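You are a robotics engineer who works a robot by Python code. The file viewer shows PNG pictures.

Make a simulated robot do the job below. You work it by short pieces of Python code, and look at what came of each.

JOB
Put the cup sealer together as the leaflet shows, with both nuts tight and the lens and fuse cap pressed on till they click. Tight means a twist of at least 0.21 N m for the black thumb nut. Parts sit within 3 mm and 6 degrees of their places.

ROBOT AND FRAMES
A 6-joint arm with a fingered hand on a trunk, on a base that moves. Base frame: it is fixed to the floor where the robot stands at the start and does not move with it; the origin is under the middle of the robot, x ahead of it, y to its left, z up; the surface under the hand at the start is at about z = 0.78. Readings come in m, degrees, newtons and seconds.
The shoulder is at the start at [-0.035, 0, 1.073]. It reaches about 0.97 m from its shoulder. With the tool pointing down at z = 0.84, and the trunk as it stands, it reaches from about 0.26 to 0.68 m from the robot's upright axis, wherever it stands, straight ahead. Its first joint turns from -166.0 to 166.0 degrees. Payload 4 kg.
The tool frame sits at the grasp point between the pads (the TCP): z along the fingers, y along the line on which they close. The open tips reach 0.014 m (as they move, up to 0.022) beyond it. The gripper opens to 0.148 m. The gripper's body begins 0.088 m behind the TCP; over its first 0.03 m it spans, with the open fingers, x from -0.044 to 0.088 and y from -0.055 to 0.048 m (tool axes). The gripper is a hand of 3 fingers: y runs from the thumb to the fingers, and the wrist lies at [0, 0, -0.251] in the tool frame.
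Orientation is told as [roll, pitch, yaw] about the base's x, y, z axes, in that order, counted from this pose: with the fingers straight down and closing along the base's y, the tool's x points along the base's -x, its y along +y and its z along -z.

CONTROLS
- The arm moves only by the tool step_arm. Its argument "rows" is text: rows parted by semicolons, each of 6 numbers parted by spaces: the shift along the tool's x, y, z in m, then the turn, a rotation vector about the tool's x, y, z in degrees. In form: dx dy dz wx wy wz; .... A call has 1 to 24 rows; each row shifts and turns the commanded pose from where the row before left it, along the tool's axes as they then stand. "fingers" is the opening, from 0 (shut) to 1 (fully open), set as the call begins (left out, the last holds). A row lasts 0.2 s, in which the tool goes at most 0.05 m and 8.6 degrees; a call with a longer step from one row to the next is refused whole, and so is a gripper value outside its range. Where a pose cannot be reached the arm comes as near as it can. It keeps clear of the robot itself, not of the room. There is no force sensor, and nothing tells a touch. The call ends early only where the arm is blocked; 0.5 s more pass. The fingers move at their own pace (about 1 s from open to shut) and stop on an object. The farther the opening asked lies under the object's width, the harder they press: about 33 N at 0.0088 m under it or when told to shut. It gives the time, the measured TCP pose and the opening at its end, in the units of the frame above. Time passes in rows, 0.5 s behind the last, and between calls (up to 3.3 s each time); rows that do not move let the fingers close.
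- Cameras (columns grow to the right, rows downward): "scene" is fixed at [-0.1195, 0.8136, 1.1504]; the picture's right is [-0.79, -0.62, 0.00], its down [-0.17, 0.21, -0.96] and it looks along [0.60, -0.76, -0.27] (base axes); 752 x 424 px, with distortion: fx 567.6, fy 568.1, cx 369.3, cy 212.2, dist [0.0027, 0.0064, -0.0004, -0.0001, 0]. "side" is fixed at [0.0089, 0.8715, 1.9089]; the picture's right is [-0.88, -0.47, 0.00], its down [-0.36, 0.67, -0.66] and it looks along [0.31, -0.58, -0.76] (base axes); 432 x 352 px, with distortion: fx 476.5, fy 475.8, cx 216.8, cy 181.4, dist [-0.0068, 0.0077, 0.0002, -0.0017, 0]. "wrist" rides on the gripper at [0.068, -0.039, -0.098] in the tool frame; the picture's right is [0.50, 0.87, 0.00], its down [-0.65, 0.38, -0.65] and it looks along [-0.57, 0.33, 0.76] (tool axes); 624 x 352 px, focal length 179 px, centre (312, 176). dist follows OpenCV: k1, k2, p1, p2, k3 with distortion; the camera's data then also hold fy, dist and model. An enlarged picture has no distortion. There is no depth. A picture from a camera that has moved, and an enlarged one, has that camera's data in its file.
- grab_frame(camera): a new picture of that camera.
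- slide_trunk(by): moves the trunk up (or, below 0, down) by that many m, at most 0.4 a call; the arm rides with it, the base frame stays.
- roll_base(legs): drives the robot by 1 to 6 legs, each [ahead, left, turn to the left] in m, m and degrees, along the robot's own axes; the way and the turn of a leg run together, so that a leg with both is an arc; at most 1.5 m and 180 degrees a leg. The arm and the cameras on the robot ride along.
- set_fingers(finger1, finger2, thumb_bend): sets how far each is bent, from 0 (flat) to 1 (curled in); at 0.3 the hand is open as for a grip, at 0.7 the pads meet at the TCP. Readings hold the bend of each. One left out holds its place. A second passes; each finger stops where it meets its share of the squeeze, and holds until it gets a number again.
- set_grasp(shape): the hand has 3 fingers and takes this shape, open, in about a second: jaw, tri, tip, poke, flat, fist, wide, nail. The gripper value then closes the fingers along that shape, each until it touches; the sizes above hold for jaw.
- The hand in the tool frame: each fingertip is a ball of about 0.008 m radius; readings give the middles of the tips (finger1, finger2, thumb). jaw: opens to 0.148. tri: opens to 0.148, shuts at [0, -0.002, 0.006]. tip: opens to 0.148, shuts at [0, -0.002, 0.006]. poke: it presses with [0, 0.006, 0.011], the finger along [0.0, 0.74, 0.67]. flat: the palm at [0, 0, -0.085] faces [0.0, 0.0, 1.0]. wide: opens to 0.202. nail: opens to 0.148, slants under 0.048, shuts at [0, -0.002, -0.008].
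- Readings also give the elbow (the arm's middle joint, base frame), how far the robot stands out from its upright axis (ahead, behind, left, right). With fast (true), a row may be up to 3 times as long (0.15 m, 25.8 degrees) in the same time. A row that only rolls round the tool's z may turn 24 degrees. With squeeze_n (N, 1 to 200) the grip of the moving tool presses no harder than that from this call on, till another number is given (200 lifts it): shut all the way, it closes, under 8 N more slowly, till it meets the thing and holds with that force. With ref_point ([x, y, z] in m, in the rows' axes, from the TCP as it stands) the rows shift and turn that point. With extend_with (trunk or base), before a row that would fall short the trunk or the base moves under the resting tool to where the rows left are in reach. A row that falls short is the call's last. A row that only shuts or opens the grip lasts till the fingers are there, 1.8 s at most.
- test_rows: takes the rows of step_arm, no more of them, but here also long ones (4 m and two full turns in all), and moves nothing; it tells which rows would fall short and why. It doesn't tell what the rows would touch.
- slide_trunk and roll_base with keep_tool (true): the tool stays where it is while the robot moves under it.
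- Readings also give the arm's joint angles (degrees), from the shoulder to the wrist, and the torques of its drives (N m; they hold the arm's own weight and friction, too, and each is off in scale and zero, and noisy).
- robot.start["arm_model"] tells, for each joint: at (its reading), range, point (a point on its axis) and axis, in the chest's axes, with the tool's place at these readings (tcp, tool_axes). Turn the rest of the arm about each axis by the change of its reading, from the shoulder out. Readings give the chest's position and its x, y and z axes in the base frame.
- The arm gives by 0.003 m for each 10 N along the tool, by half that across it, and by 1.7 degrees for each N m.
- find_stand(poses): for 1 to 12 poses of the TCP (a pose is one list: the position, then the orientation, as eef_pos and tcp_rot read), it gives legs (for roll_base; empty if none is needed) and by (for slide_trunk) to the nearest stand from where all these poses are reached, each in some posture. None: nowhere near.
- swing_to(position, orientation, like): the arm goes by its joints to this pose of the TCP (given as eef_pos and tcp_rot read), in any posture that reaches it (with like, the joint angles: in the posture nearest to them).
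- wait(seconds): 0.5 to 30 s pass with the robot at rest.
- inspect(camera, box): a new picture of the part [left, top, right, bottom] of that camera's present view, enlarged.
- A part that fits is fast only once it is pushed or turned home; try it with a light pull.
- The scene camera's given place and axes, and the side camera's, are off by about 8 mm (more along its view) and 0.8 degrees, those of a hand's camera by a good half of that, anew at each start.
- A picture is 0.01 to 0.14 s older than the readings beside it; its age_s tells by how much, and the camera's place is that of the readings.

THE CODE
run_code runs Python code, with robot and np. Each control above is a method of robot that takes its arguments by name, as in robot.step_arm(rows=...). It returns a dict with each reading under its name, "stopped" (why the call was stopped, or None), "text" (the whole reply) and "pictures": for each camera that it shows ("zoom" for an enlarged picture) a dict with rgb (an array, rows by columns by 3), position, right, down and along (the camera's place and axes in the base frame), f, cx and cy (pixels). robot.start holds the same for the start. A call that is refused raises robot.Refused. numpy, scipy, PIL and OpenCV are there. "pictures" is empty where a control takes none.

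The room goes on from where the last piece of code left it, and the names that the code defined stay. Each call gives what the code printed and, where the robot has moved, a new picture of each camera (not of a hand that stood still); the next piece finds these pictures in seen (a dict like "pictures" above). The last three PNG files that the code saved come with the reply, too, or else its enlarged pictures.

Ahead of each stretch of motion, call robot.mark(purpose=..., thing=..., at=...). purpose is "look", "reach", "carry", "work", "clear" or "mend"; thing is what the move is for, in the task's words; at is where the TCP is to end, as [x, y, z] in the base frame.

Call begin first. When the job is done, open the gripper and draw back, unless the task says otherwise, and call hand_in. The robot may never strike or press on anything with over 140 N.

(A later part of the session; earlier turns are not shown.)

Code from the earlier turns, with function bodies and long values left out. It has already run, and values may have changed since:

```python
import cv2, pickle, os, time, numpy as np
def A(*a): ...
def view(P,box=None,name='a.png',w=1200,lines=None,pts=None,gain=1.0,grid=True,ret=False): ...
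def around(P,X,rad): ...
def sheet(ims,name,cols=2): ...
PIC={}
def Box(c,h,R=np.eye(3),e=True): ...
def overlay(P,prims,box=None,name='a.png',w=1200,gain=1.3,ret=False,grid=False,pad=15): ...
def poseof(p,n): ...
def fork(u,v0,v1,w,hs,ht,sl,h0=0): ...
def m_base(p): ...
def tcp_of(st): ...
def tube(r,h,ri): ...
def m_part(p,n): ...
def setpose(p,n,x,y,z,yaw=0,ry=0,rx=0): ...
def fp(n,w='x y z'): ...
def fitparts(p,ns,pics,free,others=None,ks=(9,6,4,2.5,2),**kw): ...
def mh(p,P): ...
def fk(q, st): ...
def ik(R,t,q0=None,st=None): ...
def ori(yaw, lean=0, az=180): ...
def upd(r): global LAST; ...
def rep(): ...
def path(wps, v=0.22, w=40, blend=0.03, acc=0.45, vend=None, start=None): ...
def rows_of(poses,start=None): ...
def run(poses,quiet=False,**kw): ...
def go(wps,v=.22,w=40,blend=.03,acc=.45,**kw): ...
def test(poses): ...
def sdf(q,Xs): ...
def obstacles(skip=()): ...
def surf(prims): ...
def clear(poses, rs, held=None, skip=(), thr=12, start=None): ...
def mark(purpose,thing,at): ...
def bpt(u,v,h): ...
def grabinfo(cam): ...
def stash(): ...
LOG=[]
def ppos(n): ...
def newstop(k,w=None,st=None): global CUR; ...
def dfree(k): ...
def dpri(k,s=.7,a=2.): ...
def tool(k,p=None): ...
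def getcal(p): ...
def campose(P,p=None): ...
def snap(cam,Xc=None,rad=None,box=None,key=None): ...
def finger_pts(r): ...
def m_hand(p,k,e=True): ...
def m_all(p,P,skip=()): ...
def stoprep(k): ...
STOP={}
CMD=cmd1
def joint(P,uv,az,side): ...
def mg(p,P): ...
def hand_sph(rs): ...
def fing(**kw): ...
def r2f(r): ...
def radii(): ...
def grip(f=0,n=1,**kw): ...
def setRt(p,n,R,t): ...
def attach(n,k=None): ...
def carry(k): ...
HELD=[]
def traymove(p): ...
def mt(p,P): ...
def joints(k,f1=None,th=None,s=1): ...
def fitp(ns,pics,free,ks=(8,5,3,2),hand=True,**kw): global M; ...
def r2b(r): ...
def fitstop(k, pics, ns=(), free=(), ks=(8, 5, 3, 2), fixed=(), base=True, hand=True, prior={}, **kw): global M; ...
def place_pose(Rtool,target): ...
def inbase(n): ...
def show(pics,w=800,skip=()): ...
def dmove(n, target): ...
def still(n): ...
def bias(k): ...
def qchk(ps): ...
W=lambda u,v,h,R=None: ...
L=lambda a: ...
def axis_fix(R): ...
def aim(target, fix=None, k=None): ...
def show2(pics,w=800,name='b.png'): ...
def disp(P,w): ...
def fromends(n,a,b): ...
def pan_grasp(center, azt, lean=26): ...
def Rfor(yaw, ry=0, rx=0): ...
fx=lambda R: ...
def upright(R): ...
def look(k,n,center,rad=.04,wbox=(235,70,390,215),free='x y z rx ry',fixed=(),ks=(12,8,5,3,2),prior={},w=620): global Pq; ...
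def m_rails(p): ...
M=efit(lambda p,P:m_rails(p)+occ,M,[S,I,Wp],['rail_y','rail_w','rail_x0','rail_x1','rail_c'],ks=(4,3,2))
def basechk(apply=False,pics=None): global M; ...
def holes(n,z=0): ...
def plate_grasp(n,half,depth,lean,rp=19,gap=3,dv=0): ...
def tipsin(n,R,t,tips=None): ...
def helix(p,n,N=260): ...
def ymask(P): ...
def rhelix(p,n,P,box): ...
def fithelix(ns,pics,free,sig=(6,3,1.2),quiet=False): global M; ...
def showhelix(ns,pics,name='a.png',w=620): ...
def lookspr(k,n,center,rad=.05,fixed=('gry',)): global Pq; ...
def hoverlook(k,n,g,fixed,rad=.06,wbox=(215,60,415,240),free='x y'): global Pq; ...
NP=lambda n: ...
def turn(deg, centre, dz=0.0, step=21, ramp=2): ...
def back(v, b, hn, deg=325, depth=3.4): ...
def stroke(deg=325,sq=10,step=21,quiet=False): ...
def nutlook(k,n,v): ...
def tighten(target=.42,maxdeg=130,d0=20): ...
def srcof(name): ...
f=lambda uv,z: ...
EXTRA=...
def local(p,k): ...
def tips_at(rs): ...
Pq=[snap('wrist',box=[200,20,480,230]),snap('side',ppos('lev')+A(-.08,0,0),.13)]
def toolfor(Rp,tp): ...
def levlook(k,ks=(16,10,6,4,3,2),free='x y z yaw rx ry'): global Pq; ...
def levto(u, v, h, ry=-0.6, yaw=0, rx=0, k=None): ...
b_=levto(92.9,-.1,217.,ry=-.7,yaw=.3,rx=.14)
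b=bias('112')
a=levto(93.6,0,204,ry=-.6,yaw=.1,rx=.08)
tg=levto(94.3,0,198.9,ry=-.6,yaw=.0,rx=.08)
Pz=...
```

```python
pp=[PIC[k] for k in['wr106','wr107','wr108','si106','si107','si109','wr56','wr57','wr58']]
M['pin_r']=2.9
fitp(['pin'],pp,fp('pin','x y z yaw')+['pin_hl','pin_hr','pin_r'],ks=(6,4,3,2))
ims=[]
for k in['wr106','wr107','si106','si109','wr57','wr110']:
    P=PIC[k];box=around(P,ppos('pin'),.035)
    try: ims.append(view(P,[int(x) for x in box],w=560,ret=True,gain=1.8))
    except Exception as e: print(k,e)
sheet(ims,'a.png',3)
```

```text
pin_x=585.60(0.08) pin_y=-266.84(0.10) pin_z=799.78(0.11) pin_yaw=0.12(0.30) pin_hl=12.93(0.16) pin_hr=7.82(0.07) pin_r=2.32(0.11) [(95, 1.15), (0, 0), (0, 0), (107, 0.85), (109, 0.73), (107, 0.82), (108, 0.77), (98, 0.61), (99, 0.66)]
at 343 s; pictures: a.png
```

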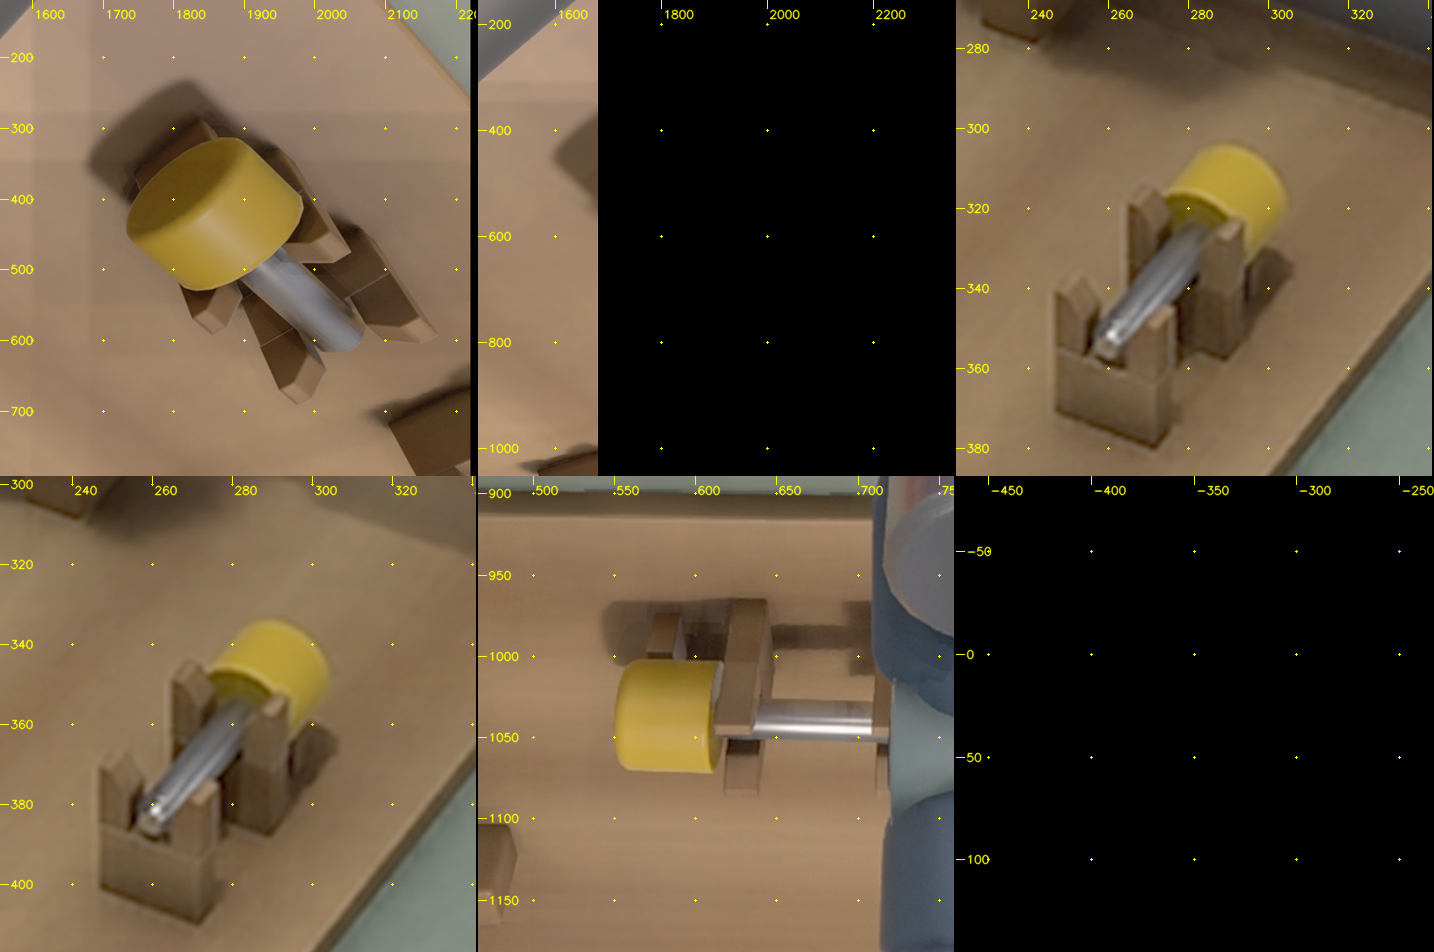

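```python
for k,s in STOP.items():
    st=s['st']
    if max(st['bend'])>.72: print(k,st['bend'],(np.array(st['fingertips'])*1e3).round(1).tolist(),st['tcp_rot'],st['eef_pos'])
print(M['tipdr'],M['tipdz'],M['padr'],M['pan_a'],M['pan_b'])
ks=[k for k,s in STOP.items() if max(s['st']['bend'])>.9]
ims=[]
for k in ks[:4]:
    for c in('wr','sc'):
        if c+k in PIC: ims.append(view(PIC[c+k],w=480,ret=True,gain=1.3,grid=False))
sheet(ims[:6],'a.png',3)
```

```text
2.431876566389468 -0.19400623497199238 10.248846088371186 28.685379238316408 39.58037218263652
Traceback (most recent call last):
  File "code206", line 10, in <module>
    sheet(ims[:6],'a.png',3)
    ~~~~~^^^^^^^^^^^^^^^^^^^
ValueError: max() iterable argument is empty
at 343 s; pictures: none, as the robot has not moved
```

```python
print(list(STOP)[:40])
print(list(PIC)[:70])
seenid=set()
def scan(o,path,d=0):
    if id(o) in seenid or d>3: return
    seenid.add(id(o))
    if isinstance(o,dict):
        if 'bend' in o and 'fingertips' in o:
            if o.get('time_s',999)<60: print(path,o['time_s'],o['bend'],(np.array(o['fingertips'])*1e3).round(1).tolist(),o['tcp_rot'])
            return
        for k,v in list(o.items()):
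            if isinstance(v,(dict,list,tuple)): scan(v,path+'/'+str(k),d+1)
    elif isinstance(o,(list,tuple)) and len(o)<300:
        for i,v in enumerate(o):
            if isinstance(v,(dict,list,tuple)): scan(v,path+'/'+str(i),d+1)
for n,o in list(globals().items()):
    if not n.startswith('__'): scan(o,n)
```

```text
t 20.0 [0.66, 0.66, 0.64] [[11.5, 7.7, 7.2], [-12.3, 7.2, 7.3], [0.2, -20.5, 5.9]] [10.1, 0.0, -90.6]
PIC/sc7/st 20.0 [0.66, 0.66, 0.64] [[11.5, 7.7, 7.2], [-12.3, 7.2, 7.3], [0.2, -20.5, 5.9]] [10.1, 0.0, -90.6]
PIC/wr8/st 23.0 [0.71, 0.71, 0.64] [[5.6, 5.2, 4.0], [-5.7, 4.9, 5.1], [-0.1, -18.2, 5.9]] [10.2, -0.2, -89.7]
PIC/sc8/st 23.0 [0.71, 0.71, 0.64] [[5.6, 5.2, 4.0], [-5.7, 4.9, 5.1], [-0.1, -18.2, 5.9]] [10.2, -0.2, -89.7]
PIC/si8/st 23.0 [0.71, 0.71, 0.64] [[5.6, 5.2, 4.0], [-5.7, 4.9, 5.1], [-0.1, -18.2, 5.9]] [10.2, -0.2, -89.7]
PIC/wr9/st 26.5 [0.71, 0.71, 0.64] [[5.3, 4.8, 3.4], [-5.2, 4.6, 4.5], [-0.1, -18.2, 5.9]] [30.9, -0.1, -90.6]
PIC/sc9/st 26.5 [0.71, 0.71, 0.64] [[5.3, 4.8, 3.4], [-5.2, 4.6, 4.5], [-0.1, -18.2, 5.9]] [30.9, -0.1, -90.6]
PIC/si9/st 26.5 [0.71, 0.71, 0.64] [[5.3, 4.8, 3.4], [-5.2, 4.6, 4.5], [-0.1, -18.2, 5.9]] [30.9, -0.1, -90.6]
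PIC/sc10/st 27.4 [0.71, 0.71, 0.64] [[5.3, 4.8, 3.4], [-5.2, 4.6, 4.5], [-0.1, -18.2, 5.9]] [31.0, 0.6, -90.6]
PIC/si10/st 27.4 [0.71, 0.71, 0.64] [[5.3, 4.8, 3.4], [-5.2, 4.6, 4.5], [-0.1, -18.2, 5.9]] [31.0, 0.6, -90.6]
PIC/wr11/st 33.3 [0.58, 0.58, 0.58] [[26.4, 15.9, 6.2], [-25.5, 14.5, 5.5], [0.2, -30.0, 6.1]] [9.9, 0.0, -90.9]
PIC/sc11/st 33.3 [0.58, 0.58, 0.58] [[26.4, 15.9, 6.2], [-25.5, 14.5, 5.5], [0.2, -30.0, 6.1]] [9.9, 0.0, -90.9]
PIC/si11/st 33.3 [0.58, 0.58, 0.58] [[26.4, 15.9, 6.2], [-25.5, 14.5, 5.5], [0.2, -30.0, 6.1]] [9.9, 0.0, -90.9]
PIC/wr12/st 35.4 [0.71, 0.7, 0.64] [[7.4, 7.0, 1.3], [-8.1, 6.0, 2.0], [0.4, -17.2, 4.4]] [9.9, 0.0, -90.9]
PIC/sc12/st 35.4 [0.71, 0.7, 0.64] [[7.4, 7.0, 1.3], [-8.1, 6.0, 2.0], [0.4, -17.2, 4.4]] [9.9, 0.0, -90.9]
PIC/si12/st 35.4 [0.71, 0.7, 0.64] [[7.4, 7.0, 1.3], [-8.1, 6.0, 2.0], [0.4, -17.2, 4.4]] [9.9, 0.0, -90.9]
PIC/wr13/st 38.5 [0.71, 0.71, 0.64] [[6.4, 6.8, 2.0], [-6.2, 7.3, 2.6], [1.2, -16.3, 4.8]] [6.0, 0.1, -91.2]
PIC/sc13/st 38.5 [0.71, 0.71, 0.64] [[6.4, 6.8, 2.0], [-6.2, 7.3, 2.6], [1.2, -16.3, 4.8]] [6.0, 0.1, -91.2]
PIC/si13/st 38.5 [0.71, 0.71, 0.64] [[6.4, 6.8, 2.0], [-6.2, 7.3, 2.6], [1.2, -16.3, 4.8]] [6.0, 0.1, -91.2]
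PIC/wr14/st 42.5 [0.67, 0.67, 0.66] [[11.9, 7.4, 6.2], [-11.3, 7.4, 5.3], [-0.3, -14.6, 6.6]] [-0.2, 5.1, -90.1]
PIC/sc14/st 42.5 [0.67, 0.67, 0.66] [[11.9, 7.4, 6.2], [-11.3, 7.4, 5.3], [-0.3, -14.6, 6.6]] [-0.2, 5.1, -90.1]
PIC/si14/st 42.5 [0.67, 0.67, 0.66] [[11.9, 7.4, 6.2], [-11.3, 7.4, 5.3], [-0.3, -14.6, 6.6]] [-0.2, 5.1, -90.1]
PIC/wr15/st 44.3 [0.67, 0.66, 0.66] [[12.7, 7.9, 5.6], [-12.9, 7.7, 6.1], [-0.3, -14.6, 6.6]] [0.0, 9.9, -97.5]
PIC/sc15/st 44.3 [0.67, 0.66, 0.66] [[12.7, 7.9, 5.6], [-12.9, 7.7, 6.1], [-0.3, -14.6, 6.6]] [0.0, 9.9, -97.5]
PIC/si15/st 44.3 [0.67, 0.66, 0.66] [[12.7, 7.9, 5.6], [-12.9, 7.7, 6.1], [-0.3, -14.6, 6.6]] [0.0, 9.9, -97.5]
PIC/wr16/st 45.6 [0.67, 0.67, 0.66] [[12.7, 7.9, 5.6], [-12.2, 7.0, 5.8], [-0.3, -14.6, 6.6]] [-0.5, 15.1, -97.8]
PIC/sc16/st 45.6 [0.67, 0.67, 0.66] [[12.7, 7.9, 5.6], [-12.2, 7.0, 5.8], [-0.3, -14.6, 6.6]] [-0.5, 15.1, -97.8]
PIC/si16/st 45.6 [0.67, 0.67, 0.66] [[12.7, 7.9, 5.6], [-12.2, 7.0, 5.8], [-0.3, -14.6, 6.6]] [-0.5, 15.1, -97.8]
PIC/wr17/st 50.5 [0.48, 0.54, 0.49] [[41.6, 23.9, 5.8], [-31.7, 18.1, 8.5], [0.3, -47.5, 6.0]] [12.4, -20.5, -110.3]
PIC/sc17/st 50.5 [0.48, 0.54, 0.49] [[41.6, 23.9, 5.8], [-31.7, 18.1, 8.5], [0.3, -47.5, 6.0]] [12.4, -20.5, -110.3]
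PIC/si17/st 50.5 [0.48, 0.54, 0.49] [[41.6, 23.9, 5.8], [-31.7, 18.1, 8.5], [0.3, -47.5, 6.0]] [12.4, -20.5, -110.3]
PIC/wr18/st 52.9 [0.51, 0.7, 0.55] [[35.2, 22.7, 6.7], [-6.4, 4.1, 6.0], [-0.2, -36.8, 7.3]] [12.4, -20.5, -110.3]
PIC/sc18/st 52.9 [0.51, 0.7, 0.55] [[35.2, 22.7, 6.7], [-6.4, 4.1, 6.0], [-0.2, -36.8, 7.3]] [12.4, -20.5, -110.3]
PIC/wr19/st 57.4 [0.51, 0.7, 0.55] [[37.2, 21.9, 7.2], [-6.4, 4.1, 6.0], [-0.1, -37.3, 6.2]] [12.4, -20.3, -32.2]
PIC/sc19/st 57.4 [0.51, 0.7, 0.55] [[37.2, 21.9, 7.2], [-6.4, 4.1, 6.0], [-0.1, -37.3, 6.2]] [12.4, -20.3, -32.2]
PIC/si19/st 57.4 [0.51, 0.7, 0.55] [[37.2, 21.9, 7.2], [-6.4, 4.1, 6.0], [-0.1, -37.3, 6.2]] [12.4, -20.3, -32.2]
PIC/wr20/st 58.3 [0.51, 0.7, 0.55] [[37.2, 21.9, 7.2], [-6.4, 4.1, 6.0], [-0.1, -37.3, 6.2]] [14.2, -20.1, -34.3]
PIC/sc20/st 58.3 [0.51, 0.7, 0.55] [[37.2, 21.9, 7.2], [-6.4, 4.1, 6.0], [-0.1, -37.3, 6.2]] [14.2, -20.1, -34.3]
PIC/si20/st 58.3 [0.51, 0.7, 0.55] [[37.2, 21.9, 7.2], [-6.4, 4.1, 6.0], [-0.1, -37.3, 6.2]] [14.2, -20.1, -34.3]
LOG/0/0 3.5 [0.41, 0.41, 0.42] [[53.3, 30.0, 6.3], [-52.9, 30.5, 6.0], [-0.1, -61.0, 6.0]] [15.2, 0.1, -88.1]
LOG/1/0 4.7 [0.41, 0.41, 0.42] [[53.3, 30.0, 6.3], [-52.9, 30.5, 6.0], [-0.1, -61.0, 6.0]] [15.2, 0.1, -88.1]
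LOG/2/0 6.0 [0.49, 0.5, 0.52] [[40.1, 24.4, 9.2], [-36.7, 22.9, 9.2], [0.4, -39.5, 5.0]] [15.3, 0.1, -88.0]
LOG/3/0 7.5 [0.43, 0.43, 0.43] [[51.3, 29.4, 5.2], [-49.8, 29.4, 6.6], [0.9, -58.1, 5.9]] [16.8, 0.3, -90.8]
LOG/4/0 8.8 [0.57, 0.58, 0.45] [[26.8, 15.7, 6.3], [-25.2, 15.9, 7.0], [-0.8, -55.3, 5.4]] [16.9, 0.1, -90.8]
LOG/5/0 9.7 [0.62, 0.62, 0.49] [[19.6, 13.2, 7.2], [-19.0, 14.0, 7.5], [0.3, -48.9, 6.7]] [16.9, 0.1, -90.8]
LOG/6/0 12.9 [0.62, 0.62, 0.5] [[17.7, 13.2, 6.6], [-19.6, 12.9, 6.1], [0.1, -47.9, 7.2]] [-9.8, 0.2, -89.7]
LOG/7/0 14.0 [0.62, 0.62, 0.5] [[17.7, 13.2, 6.6], [-19.0, 12.9, 6.2], [0.1, -47.9, 7.2]] [-9.9, 0.2, -89.7]
LOG/8/0 15.9 [0.43, 0.43, 0.42] [[50.3, 29.5, 5.6], [-50.3, 29.4, 5.8], [-0.2, -57.6, 6.6]] [-9.9, 0.3, -89.7]
LOG/9/0 17.5 [0.6, 0.6, 0.58] [[24.3, 13.7, 4.8], [-23.7, 13.0, 4.9], [0.1, -29.2, 5.0]] [10.1, 0.0, -90.6]
LOG/10/0 18.5 [0.58, 0.58, 0.58] [[26.6, 15.7, 6.5], [-25.8, 14.6, 5.4], [0.1, -29.3, 5.8]] [10.1, 0.0, -90.6]
LOG/11/0 20.0 [0.66, 0.66, 0.64] [[11.5, 7.7, 7.2], [-12.3, 7.2, 7.3], [0.2, -20.5, 5.9]] [10.1, 0.0, -90.6]
LOG/12/0 23.0 [0.71, 0.71, 0.64] [[5.6, 5.2, 4.0], [-5.7, 4.9, 5.1], [-0.1, -18.2, 5.9]] [10.2, -0.2, -89.7]
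LOG/13/0 24.8 [0.71, 0.71, 0.64] [[6.2, 5.3, 3.3], [-5.7, 4.9, 5.1], [-0.1, -18.2, 5.9]] [10.1, -0.1, -89.7]
LOG/14/0 26.5 [0.71, 0.71, 0.64] [[5.3, 4.8, 3.4], [-5.2, 4.6, 4.5], [-0.1, -18.2, 5.9]] [30.9, -0.1, -90.6]
LOG/15/0 27.4 [0.71, 0.71, 0.64] [[5.3, 4.8, 3.4], [-5.2, 4.6, 4.5], [-0.1, -18.2, 5.9]] [31.0, 0.6, -90.6]
LOG/16/0 30.5 [0.58, 0.58, 0.58] [[26.4, 15.9, 6.2], [-25.5, 14.5, 5.5], [0.2, -30.0, 6.1]] [10.4, 0.0, -89.6]
LOG/17/0 33.3 [0.58, 0.58, 0.58] [[26.4, 15.9, 6.2], [-25.5, 14.5, 5.5], [0.2, -30.0, 6.1]] [9.9, 0.0, -90.9]
LOG/18/0 34.3 [0.58, 0.58, 0.58] [[26.4, 15.9, 6.2], [-25.5, 14.5, 5.5], [0.2, -30.0, 6.1]] [9.9, 0.0, -90.9]
LOG/19/0 35.4 [0.71, 0.7, 0.64] [[7.4, 7.0, 1.3], [-8.1, 6.0, 2.0], [0.4, -17.2, 4.4]] [9.9, 0.0, -90.9]
LOG/20/0 37.5 [0.6, 0.6, 0.61] [[22.1, 13.1, 5.9], [-22.6, 13.1, 5.9], [-0.8, -25.9, 5.5]] [5.8, 0.1, -91.2]
LOG/21/0 38.5 [0.71, 0.71, 0.64] [[6.4, 6.8, 2.0], [-6.2, 7.3, 2.6], [1.2, -16.3, 4.8]] [6.0, 0.1, -91.2]
LOG/22/0 42.5 [0.67, 0.67, 0.66] [[11.9, 7.4, 6.2], [-11.3, 7.4, 5.3], [-0.3, -14.6, 6.6]] [-0.2, 5.1, -90.1]
LOG/23/0 44.3 [0.67, 0.66, 0.66] [[12.7, 7.9, 5.6], [-12.9, 7.7, 6.1], [-0.3, -14.6, 6.6]] [0.0, 9.9, -97.5]
LOG/24/0 45.6 [0.67, 0.67, 0.66] [[12.7, 7.9, 5.6], [-12.2, 7.0, 5.8], [-0.3, -14.6, 6.6]] [-0.5, 15.1, -97.8]
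LOG/25/0 47.5 [0.59, 0.59, 0.59] [[23.5, 14.5, 5.7], [-24.5, 13.7, 6.5], [-0.2, -28.4, 6.3]] [1.0, -0.7, -99.6]
LOG/26/0 49.2 [0.48, 0.48, 0.49] [[41.6, 23.9, 5.8], [-40.5, 24.2, 6.0], [0.3, -47.5, 6.0]] [12.5, -20.6, -110.3]
LOG/27/0 50.5 [0.48, 0.54, 0.49] [[41.6, 23.9, 5.8], [-31.7, 18.1, 8.5], [0.3, -47.5, 6.0]] [12.4, -20.5, -110.3]
LOG/28/0 51.8 [0.48, 0.63, 0.49] [[41.6, 23.9, 5.8], [-15.4, 9.4, 9.6], [0.3, -47.5, 6.0]] [12.4, -20.5, -110.3]
LOG/29/0 52.9 [0.51, 0.7, 0.55] [[35.2, 22.7, 6.7], [-6.4, 4.1, 6.0], [-0.2, -36.8, 7.3]] [12.4, -20.5, -110.3]
LOG/30/0 57.4 [0.51, 0.7, 0.55] [[37.2, 21.9, 7.2], [-6.4, 4.1, 6.0], [-0.1, -37.3, 6.2]] [12.4, -20.3, -32.2]
LOG/31/0 58.3 [0.51, 0.7, 0.55] [[37.2, 21.9, 7.2], [-6.4, 4.1, 6.0], [-0.1, -37.3, 6.2]] [14.2, -20.1, -34.3]
LOG/32/0 59.4 [0.48, 0.7, 0.49] [[42.8, 24.1, 6.7], [-6.4, 4.1, 6.0], [-0.3, -46.1, 4.7]] [14.1, -20.1, -34.3]
at 343 s; pictures: none, as the robot has not moved
```

```python
for i,e in enumerate(LOG):
    o=e[0]
    if max(o['bend'])>.715: print(i,o['time_s'],o['bend'],(np.array(o['fingertips'])*1e3).round(1).tolist())
print(min(min(e[0]['bend']) for e in LOG))
for i,e in enumerate(LOG):
    o=e[0]
    if min(o['bend'])<.36: print(i,o['time_s'],o['shape'],o['bend'],(np.array(o['fingertips'])*1e3).round(1).tolist())
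```

```text
0.25
46 91.8 jaw [0.33, 0.33, 0.32] [[66.0, 37.7, 5.9], [-67.1, 38.5, 5.7], [0.0, -76.7, 5.7]]
47 93.1 jaw [0.33, 0.33, 0.32] [[66.0, 37.7, 5.9], [-67.1, 38.5, 5.7], [0.0, -76.7, 5.7]]
48 94.4 fingers [0.32, 0.32, 0.63] [[66.3, 40.5, 5.8], [-67.4, 40.8, 6.3], [-0.6, -27.4, 9.5]]
49 98.0 fingers [0.33, 0.33, 0.63] [[67.0, 38.7, 6.1], [-67.2, 39.4, 5.8], [-0.2, -21.2, 6.1]]
50 101.2 fingers [0.33, 0.33, 0.63] [[67.0, 38.7, 6.1], [-67.2, 39.4, 5.8], [-0.2, -21.2, 6.1]]
51 102.2 fingers [0.62, 0.25, 0.63] [[20.0, 10.6, 7.1], [-75.5, 44.0, 2.7], [-0.8, -22.5, 5.5]]
52 103.4 fingers [0.63, 0.25, 0.63] [[19.2, 10.3, 5.5], [-75.5, 44.0, 2.7], [-0.8, -22.5, 5.5]]
58 115.3 fingers [0.59, 0.31, 0.59] [[24.9, 14.0, 6.1], [-68.8, 41.8, 6.3], [0.3, -27.7, 6.6]]
59 118.2 fingers [0.59, 0.31, 0.59] [[24.9, 14.0, 6.1], [-70.2, 39.8, 6.1], [-0.7, -28.5, 6.3]]
at 343 s; pictures: none, as the robot has not moved
```

```python
mark('clear','lever',CMD['t']+A(0,0,.04))
grip(r2f(24),squeeze_n=15);HELD.clear()
levlook('114',ks=(6,4,3,2))
M['pin_r']=2.5
EXTRA[:]=[e for e in EXTRA if not e[0].startswith('pfork')]+[('pfork1',Box([.5856,-.2627,.797],[.0102,.0025,.0105])),('pfork2',Box([.5856,-.241,.797],[.0102,.0025,.0105])),('psup',Box([.5856,-.2754,.7892],[.007,.002,.0028]))]
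t0=CMD['t'].copy();Rp0=ori(0);gp=ppos('pin')+A(0,-.0129-.002,.0057)
ps=path([(t0+A(.002,.0015,.006),CMD['R'],.04),(t0+A(.002,0,.035),CMD['R'],.12),(A(.45,-.05,1.045),ori(0,14,180)),(gp+A(-.02,.02,.14),ori(0,3,180)),(gp+A(0,0,.034),Rp0,.12)],v=.25,blend=[.003,.02,.05,.05],acc=.5)
b=bias('114');clear([(t+b,R) for t,R in ps],24,thr=14,start=(t0+b,CMD['R']));qchk(ps)
```

```text
t=343.8 tcp [417.2  81.2 999.1] err [-0.45  1.89 -0.5 ] [-0.14 -0.04  0.29] gap 0.0151 bend [0.64, 0.64, 0.68] stopped None
  tips [[15.6, 11.0, 5.0], [-15.8, 11.0, 6.3], [-0.3, -15.8, 7.8]] q [-19.6, -7.5, 0.0, 111.1, -21.2, 51.8, -60.0] tau [1.31, -11.55, 0.18, -6.26, -0.27, -0.08, -0.04] trunk [-0.125, 0.192]
d0@114=-0.02(0.06) d1@114=-0.49(0.05) d2@114=0.36(0.08) d3@114=-0.30(0.62) d4@114=-0.11(0.82) d5@114=-0.56(0.55) [(934, 0.89), (22, 1.16), (31, 1.23)]
114 true-cmd [-0.3   0.7  -0.45] [-0.16 -0.05  0.21] | -eef [ 0.14 -1.19  0.05] [-0.02 -0.01 -0.08] | -cam [-0.18  0.2   0.68] [-0.01 -0.    0.02]
lev_x=483.52(0.08) lev_y=76.72(0.09) lev_z=997.72(0.10) lev_yaw=0.02(0.05) lev_rx=-0.62(0.49) lev_ry=-0.47(0.05) [(161, 0.59), (155, 0.49), (143, 0.42)]
d0@114=0.02(0.06) d1@114=-0.50(0.05) d2@114=0.30(0.07) d3@114=-0.38(0.63) d4@114=0.28(0.73) d5@114=-0.46(0.53) lev_x=483.54(0.09) lev_y=76.71(0.10) lev_z=997.71(0.10) lev_yaw=0.03(0.06) lev_rx=-0.59(0.48) lev_ry=-0.47(0.05) [(1094, 0.85), (178, 0.56), (173, 0.45)]
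114 true-cmd [-0.27  0.69 -0.52] [-0.17 -0.03  0.21] | -eef [ 0.18 -1.19 -0.02] [-0.03  0.01 -0.08] | -cam [-0.14  0.19  0.61] [-0.02  0.02  0.02]
lev in base [ 94.65  -0.2  198.98] yaw,ry,rx [-0.18 -0.47 -0.59]
  tip in lev [-79.3  13.4  -8.8]
  tip in lev [-49.   13.7  -0.5]
  tip in lev [-63.8 -13.3  -3.5]
rows 16 near: ['lev/pad30 -0.2 @1.5', 'red/pad30 1.7 @0.5']
q min [ -19.   -9.   -0.   46.  -21.   53. -117.    0.] max [ 26.  48.   0. 110.   7.  77. -61.   0.] max step [10.  8.  0. 11.  9.  5. 13.  0.]
at 344 s; pictures: scene, wrist, side, b.png
```

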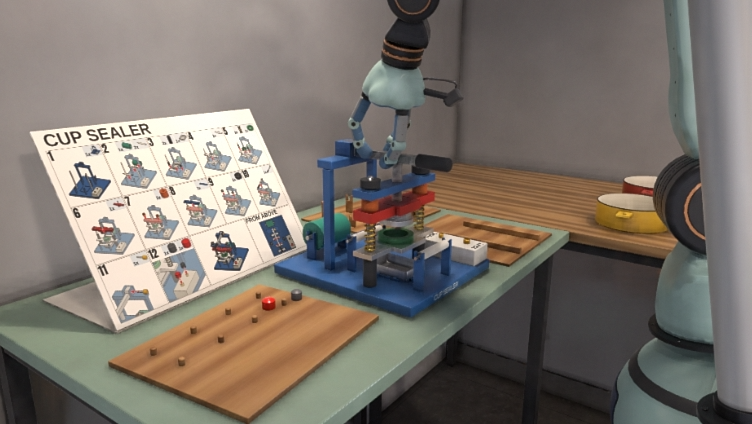

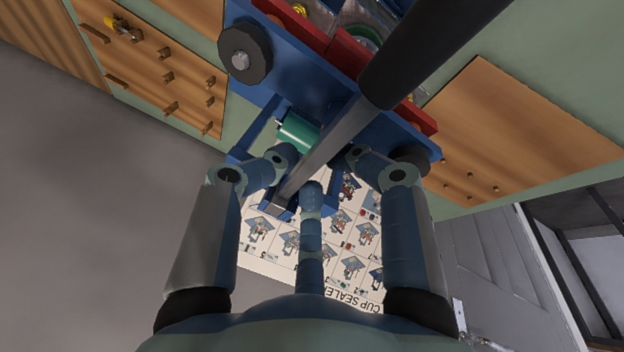

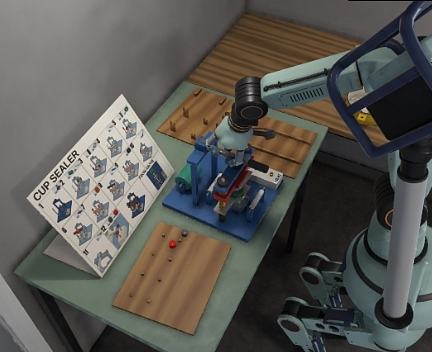

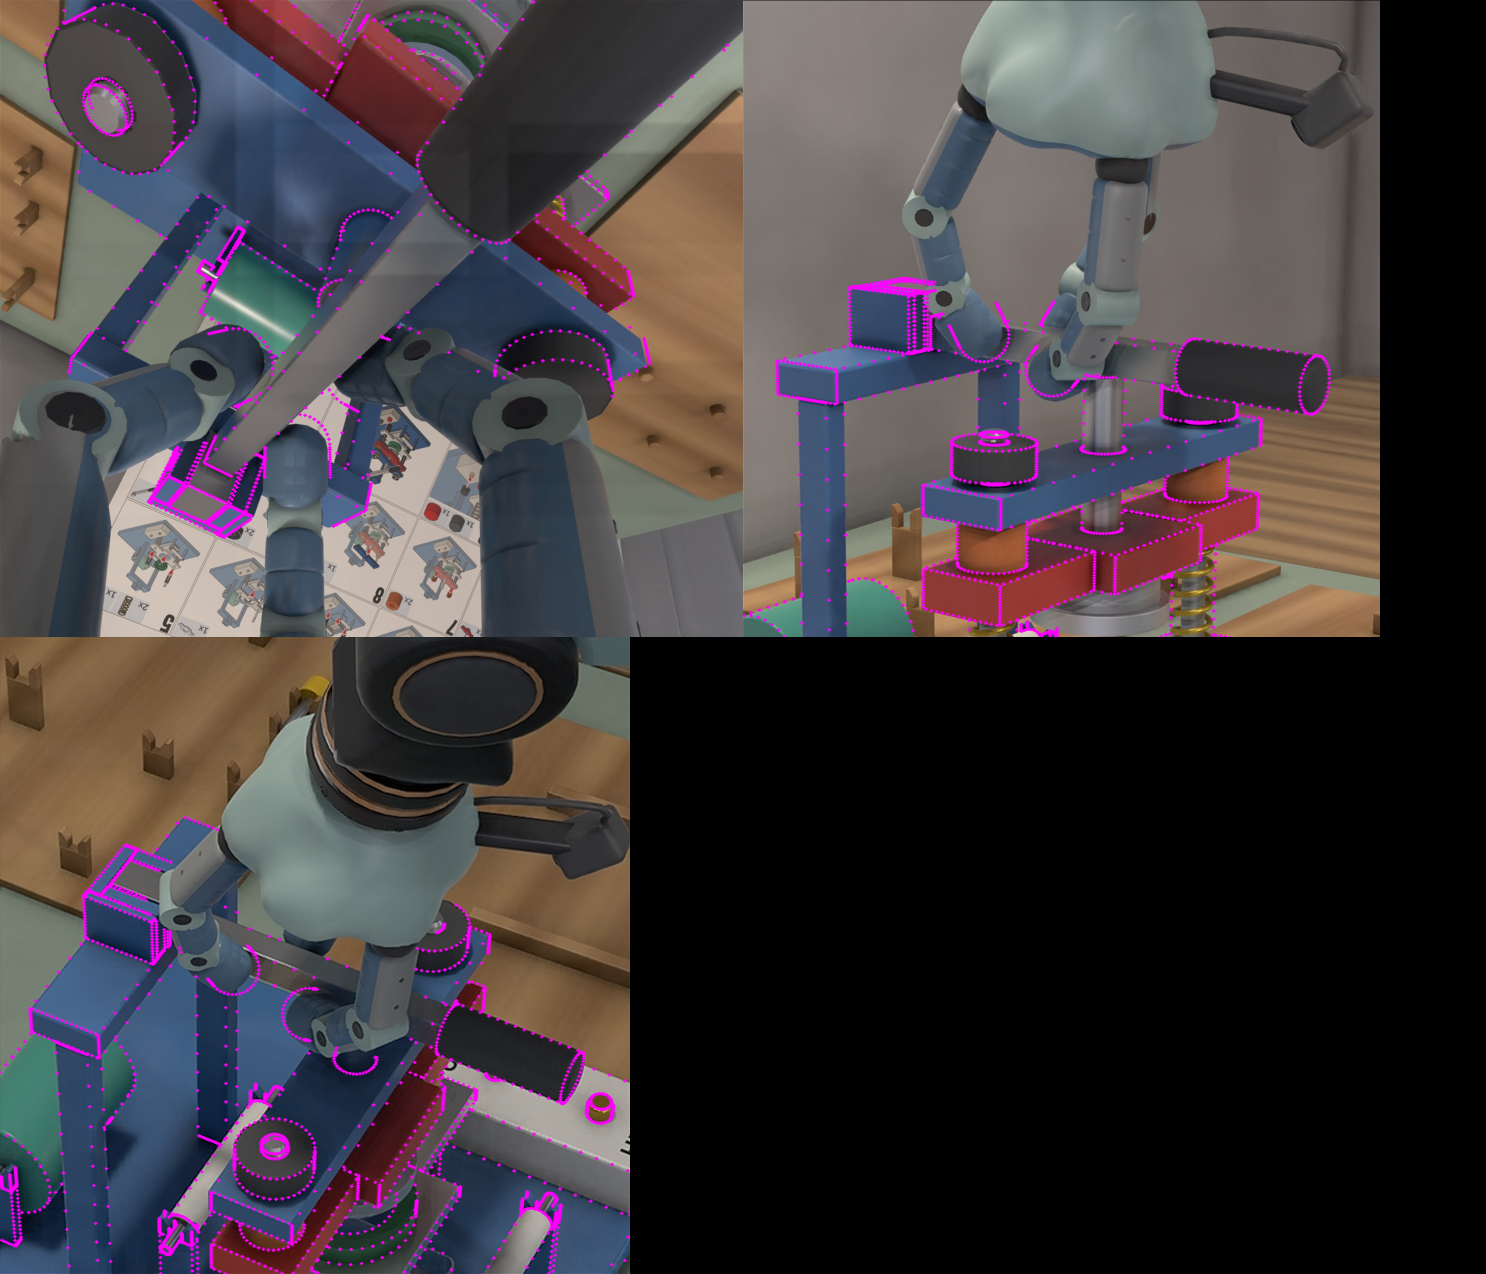

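```python
ps=path([(t0+A(.002,.0025,.004),CMD['R'],.03),(t0+A(.002,.0025,.035),CMD['R'],.12),(A(.45,-.05,1.045),ori(0,14,180)),(gp+A(-.02,.02,.14),ori(0,3,180)),(gp+A(0,0,.034),Rp0,.12)],v=.23,blend=[.002,.015,.05,.05],acc=.5)
clear([(t+b,R) for t,R in ps],24,thr=14,start=(t0+b,CMD['R']))
mark('reach','pin',gp)
run(ps)
newstop('115')
Pq=[snap('wrist',box=[220,20,440,200]),snap('side',gp,.07),snap('scene',gp,.09)]
fitstop('115',Pq[:2],['pin'],fp('pin','x y yaw')+['pin_hl','pin_r'],ks=(10,6,4,3,2));print(ppos('pin'));show2(Pq,750)
Pl=[snap('scene',bpt(20,0,195),.125,key='z1'),snap('side',bpt(20,0,195),.125,key='z2')]
fitp(['lev'],Pl,fp('lev','x y z yaw ry'),ks=(6,4,3,2));inbase('lev')
```

```text
rows 17 near: ['lev/pad30 0.3 @0.5', 'red/pad30 1.9 @0.5']
t=347.7 tcp [ 585.5 -280.3  837.2] err [-0.1   1.44 -2.28] [-0.1 -0.  -0. ] gap 0.0326 bend [0.61, 0.61, 0.61] stopped None
  tips [[21.0, 12.0, 5.9], [-21.8, 12.7, 5.4], [0.2, -24.3, 6.4]] q [25.7, 47.2, 0.0, 47.1, 5.3, 75.1, -116.5] tau [4.3, -25.98, 0.31, -5.81, 0.08, -0.09, -0.01] trunk [-0.125, 0.192]
d0@115=-0.13(0.25) d1@115=0.33(0.34) d2@115=-1.14(0.38) d3@115=-0.19(1.99) d4@115=-0.03(1.97) d5@115=0.06(1.96) pin_x=585.26(0.19) pin_y=-266.44(0.44) pin_yaw=-1.48(0.79) pin_hl=12.99(0.28) pin_r=1.59(0.34) [(164, 0.84), (189, 0.59)]
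115 true-cmd [-0.75  1.19 -3.19] [-0.08  0.01 -0.  ] | -eef [-0.65 -0.25 -0.91] [ 0.02  0.01 -0.  ] | -cam [ 0.4   0.91 -1.36] [-0.05 -0.02  0.01]
[ 0.5853 -0.2664  0.7998]
lev_x=483.66(0.14) lev_y=76.54(0.23) lev_z=997.61(0.12) lev_yaw=-0.01(0.11) lev_ry=-0.31(0.06) [(215, 0.55), (225, 0.44)]
lev in base [ 94.76  -0.37 198.88] yaw,ry,rx [-0.22 -0.31 -0.59]
at 348 s; pictures: scene, wrist, side, b.png
```

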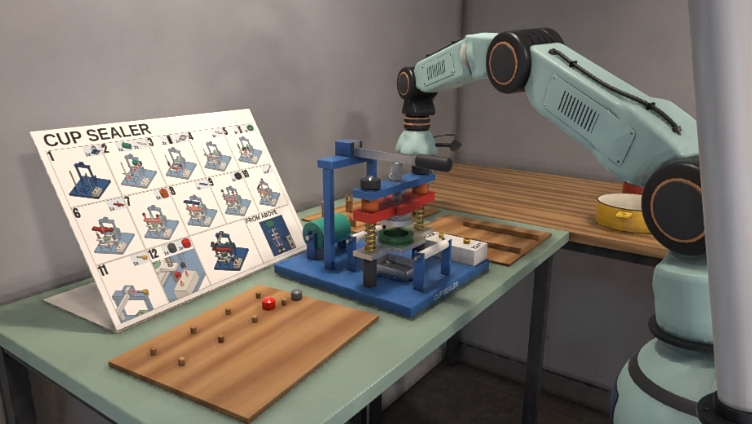

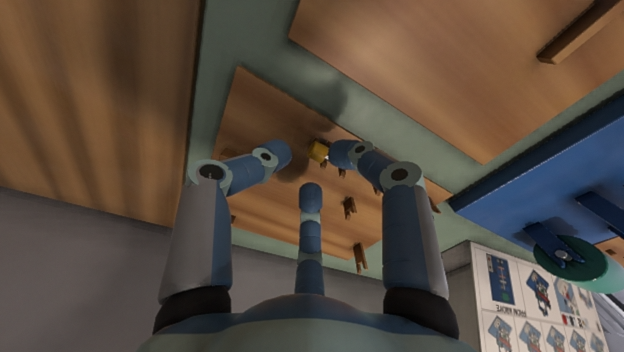

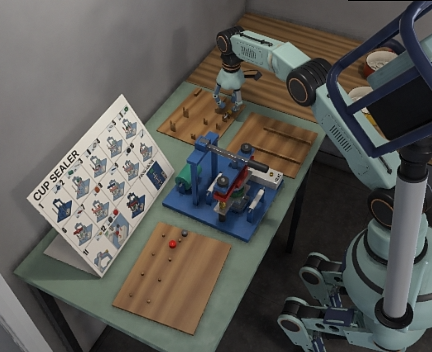

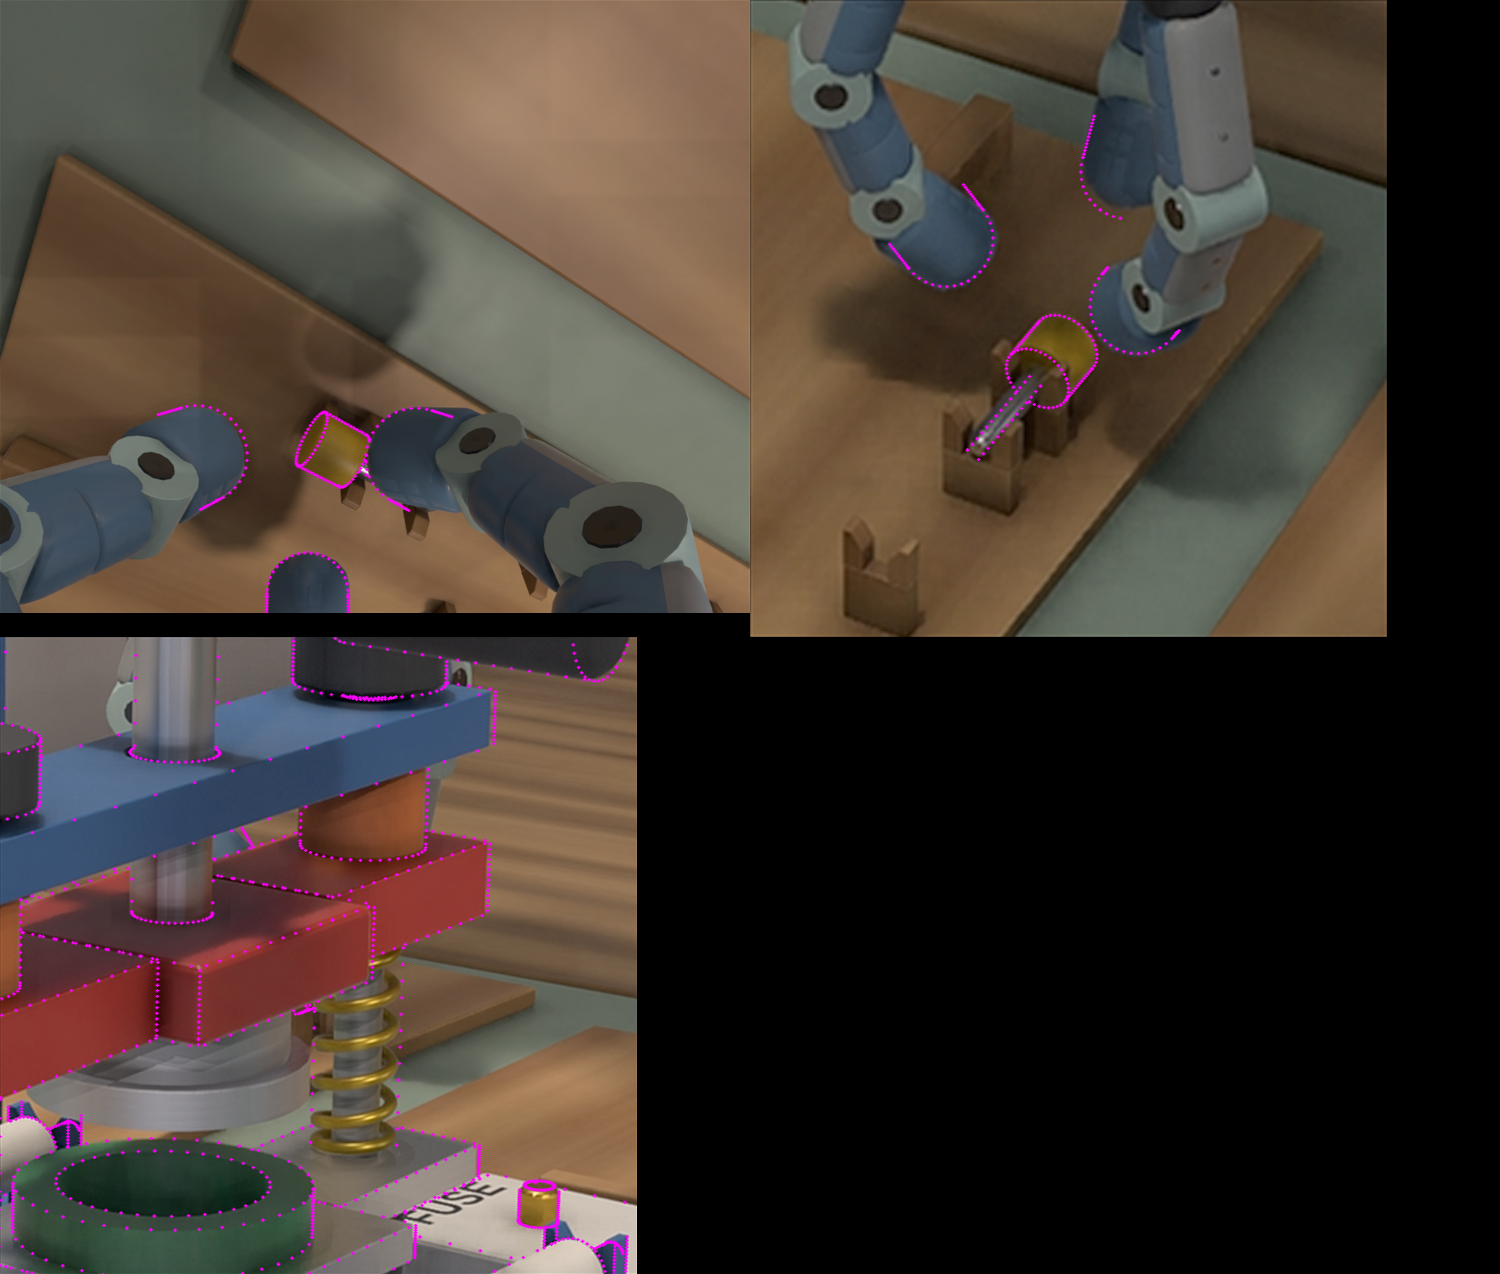

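```python
M.update(pin_r=2.8,pin_yaw=-.6,pin_y=-266.6,pin_x=585.35,pin_hl=13.)
b=bias('115');gp=ppos('pin')+A(0,-.013-.0025,.0060)
bb=A(b[0],b[1],b[2]+.0006)
ps=path([(gp-bb,ori(-.4))],v=.06);clear([(t+bb,R) for t,R in ps],24,thr=8,start=(CMD['t']+b,CMD['R']))
run(ps)
newstop('116')
Pq=[snap('wrist',box=[220,60,440,240]),snap('side',gp,.07)]
fitstop('116',Pq,fixed=['pin'],ks=(10,6,4,3,2));tipsin('pin',*tool('116'));show2(Pq,750)
```

```text
rows 3 near: ['pfork1/pad150 2.3 @2.0', 'table/pad30 2.4 @3.0', 'pin/pad30 4.4 @3.0', 'psup/pad150 7.0 @3.0']
t=348.7 tcp [ 586.1 -283.3  807.1] err [-0.   -0.01 -1.27] [ 0.1 -0.  -0.1] gap 0.0326 bend [0.61, 0.61, 0.61] stopped None
  tips [[21.0, 12.0, 5.9], [-21.8, 12.7, 5.4], [0.2, -24.3, 6.4]] q [25.6, 49.1, 0.0, 48.4, 5.4, 71.8, -116.2] tau [4.1, -26.78, 0.2, -5.38, 0.12, -0.07, -0.04] trunk [-0.125, 0.192]
d0@116=0.41(0.18) d1@116=0.44(0.15) d2@116=-1.09(0.26) d3@116=-0.14(1.98) d4@116=0.02(1.99) d5@116=0.21(1.93) [(201, 1.2), (92, 0.56)]
116 true-cmd [-0.2  -0.02 -2.42] [ 0.03  0.04 -0.06] | -eef [-0.2  -0.01 -1.15] [-0.07  0.04  0.04] | -cam [ 1.02  0.88 -1.04] [ 0.06 -0.04 -0.01]
  tip in pin [-20.3  -4.7   0.3]
  tip in pin [22.5 -3.9  0.8]
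  tip in pin [  0.6 -41.   -0.2]
at 349 s; pictures: scene, wrist, side, b.png
```

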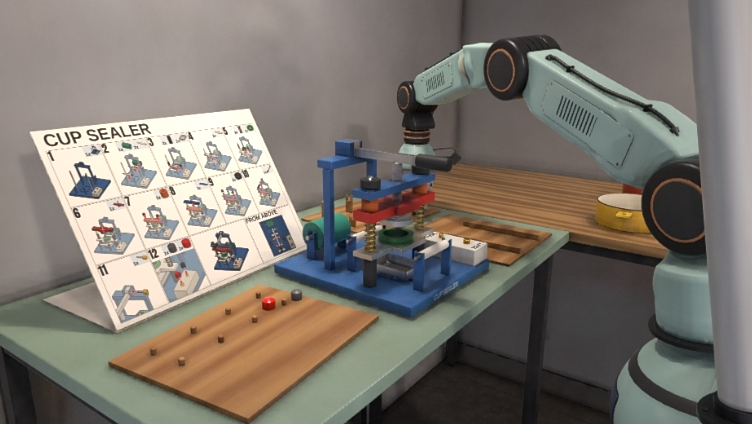

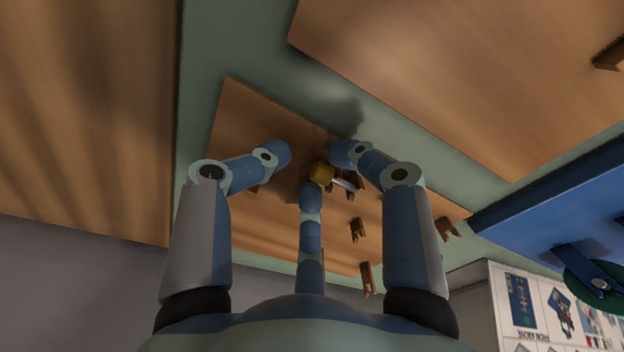

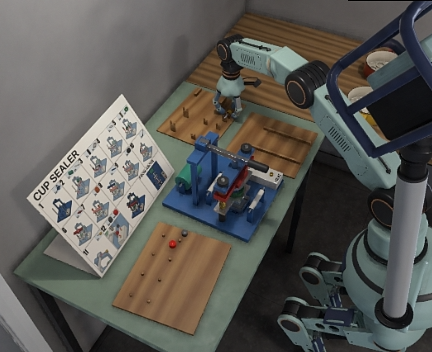

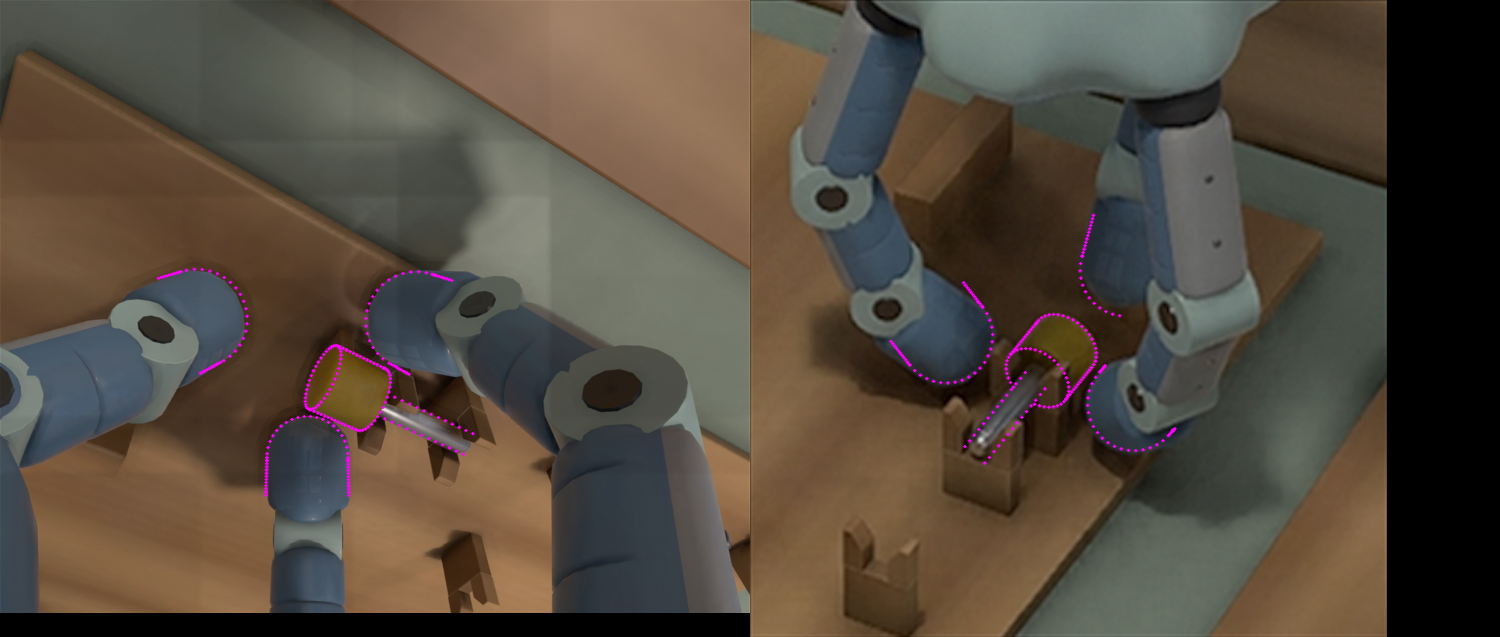

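```python
run([(CMD['t']+A(-.0007,.0013,-.0004),CMD['R'].copy())],quiet=True)
fing(finger1=.70,finger2=.70,thumb_bend=.706)
newstop('117')
Pq=[snap('wrist',box=[260,120,400,230]),snap('side',gp,.07)]
fitstop('117',Pq,['pin'],fp('pin','x y z yaw rx'),ks=(12,8,6,4,3,2));tipsin('pin',*tool('117'));show2(Pq,750)
```

```text
t=350.5 tcp [ 583.3 -281.7  807.5] err [-2.1   0.29 -0.47] [ 0.1 -0.  -0.1] gap 0.004 bend [0.66, 0.64, 0.7] stopped None
  tips [[12.6, 5.6, 8.3], [-14.8, 6.2, 9.9], [-0.1, -8.0, 6.0]] q [25.5, 48.6, 0.0, 49.4, 5.4, 71.4, -116.2] tau [3.98, -25.65, 0.3, -5.64, 0.06, -0.02, -0.05] trunk [-0.125, 0.192]
d0@117=0.80(0.31) d1@117=0.71(0.50) d2@117=-0.30(0.49) d3@117=0.04(2.00) d4@117=0.03(1.99) d5@117=0.06(1.98) pin_x=585.49(0.36) pin_y=-267.71(0.52) pin_z=800.76(0.57) pin_yaw=1.72(1.16) pin_rx=2.22(1.62) [(124, 0.88), (151, 0.34)]
117 true-cmd [-1.12  1.08 -0.98] [ 0.05  0.08 -0.1 ] | -eef [ 0.98  0.8  -0.51] [-0.05  0.09 -0.  ] | -cam [ 0.62  0.63 -0.1 ] [ 0.06 -0.08  0.01]
  tip in pin [-14.   -7.1  -1.8]
  tip in pin [13.4 -7.7 -3.4]
  tip in pin [ -1.8 -21.1   1. ]
at 350 s; pictures: scene, wrist, side, b.png
```

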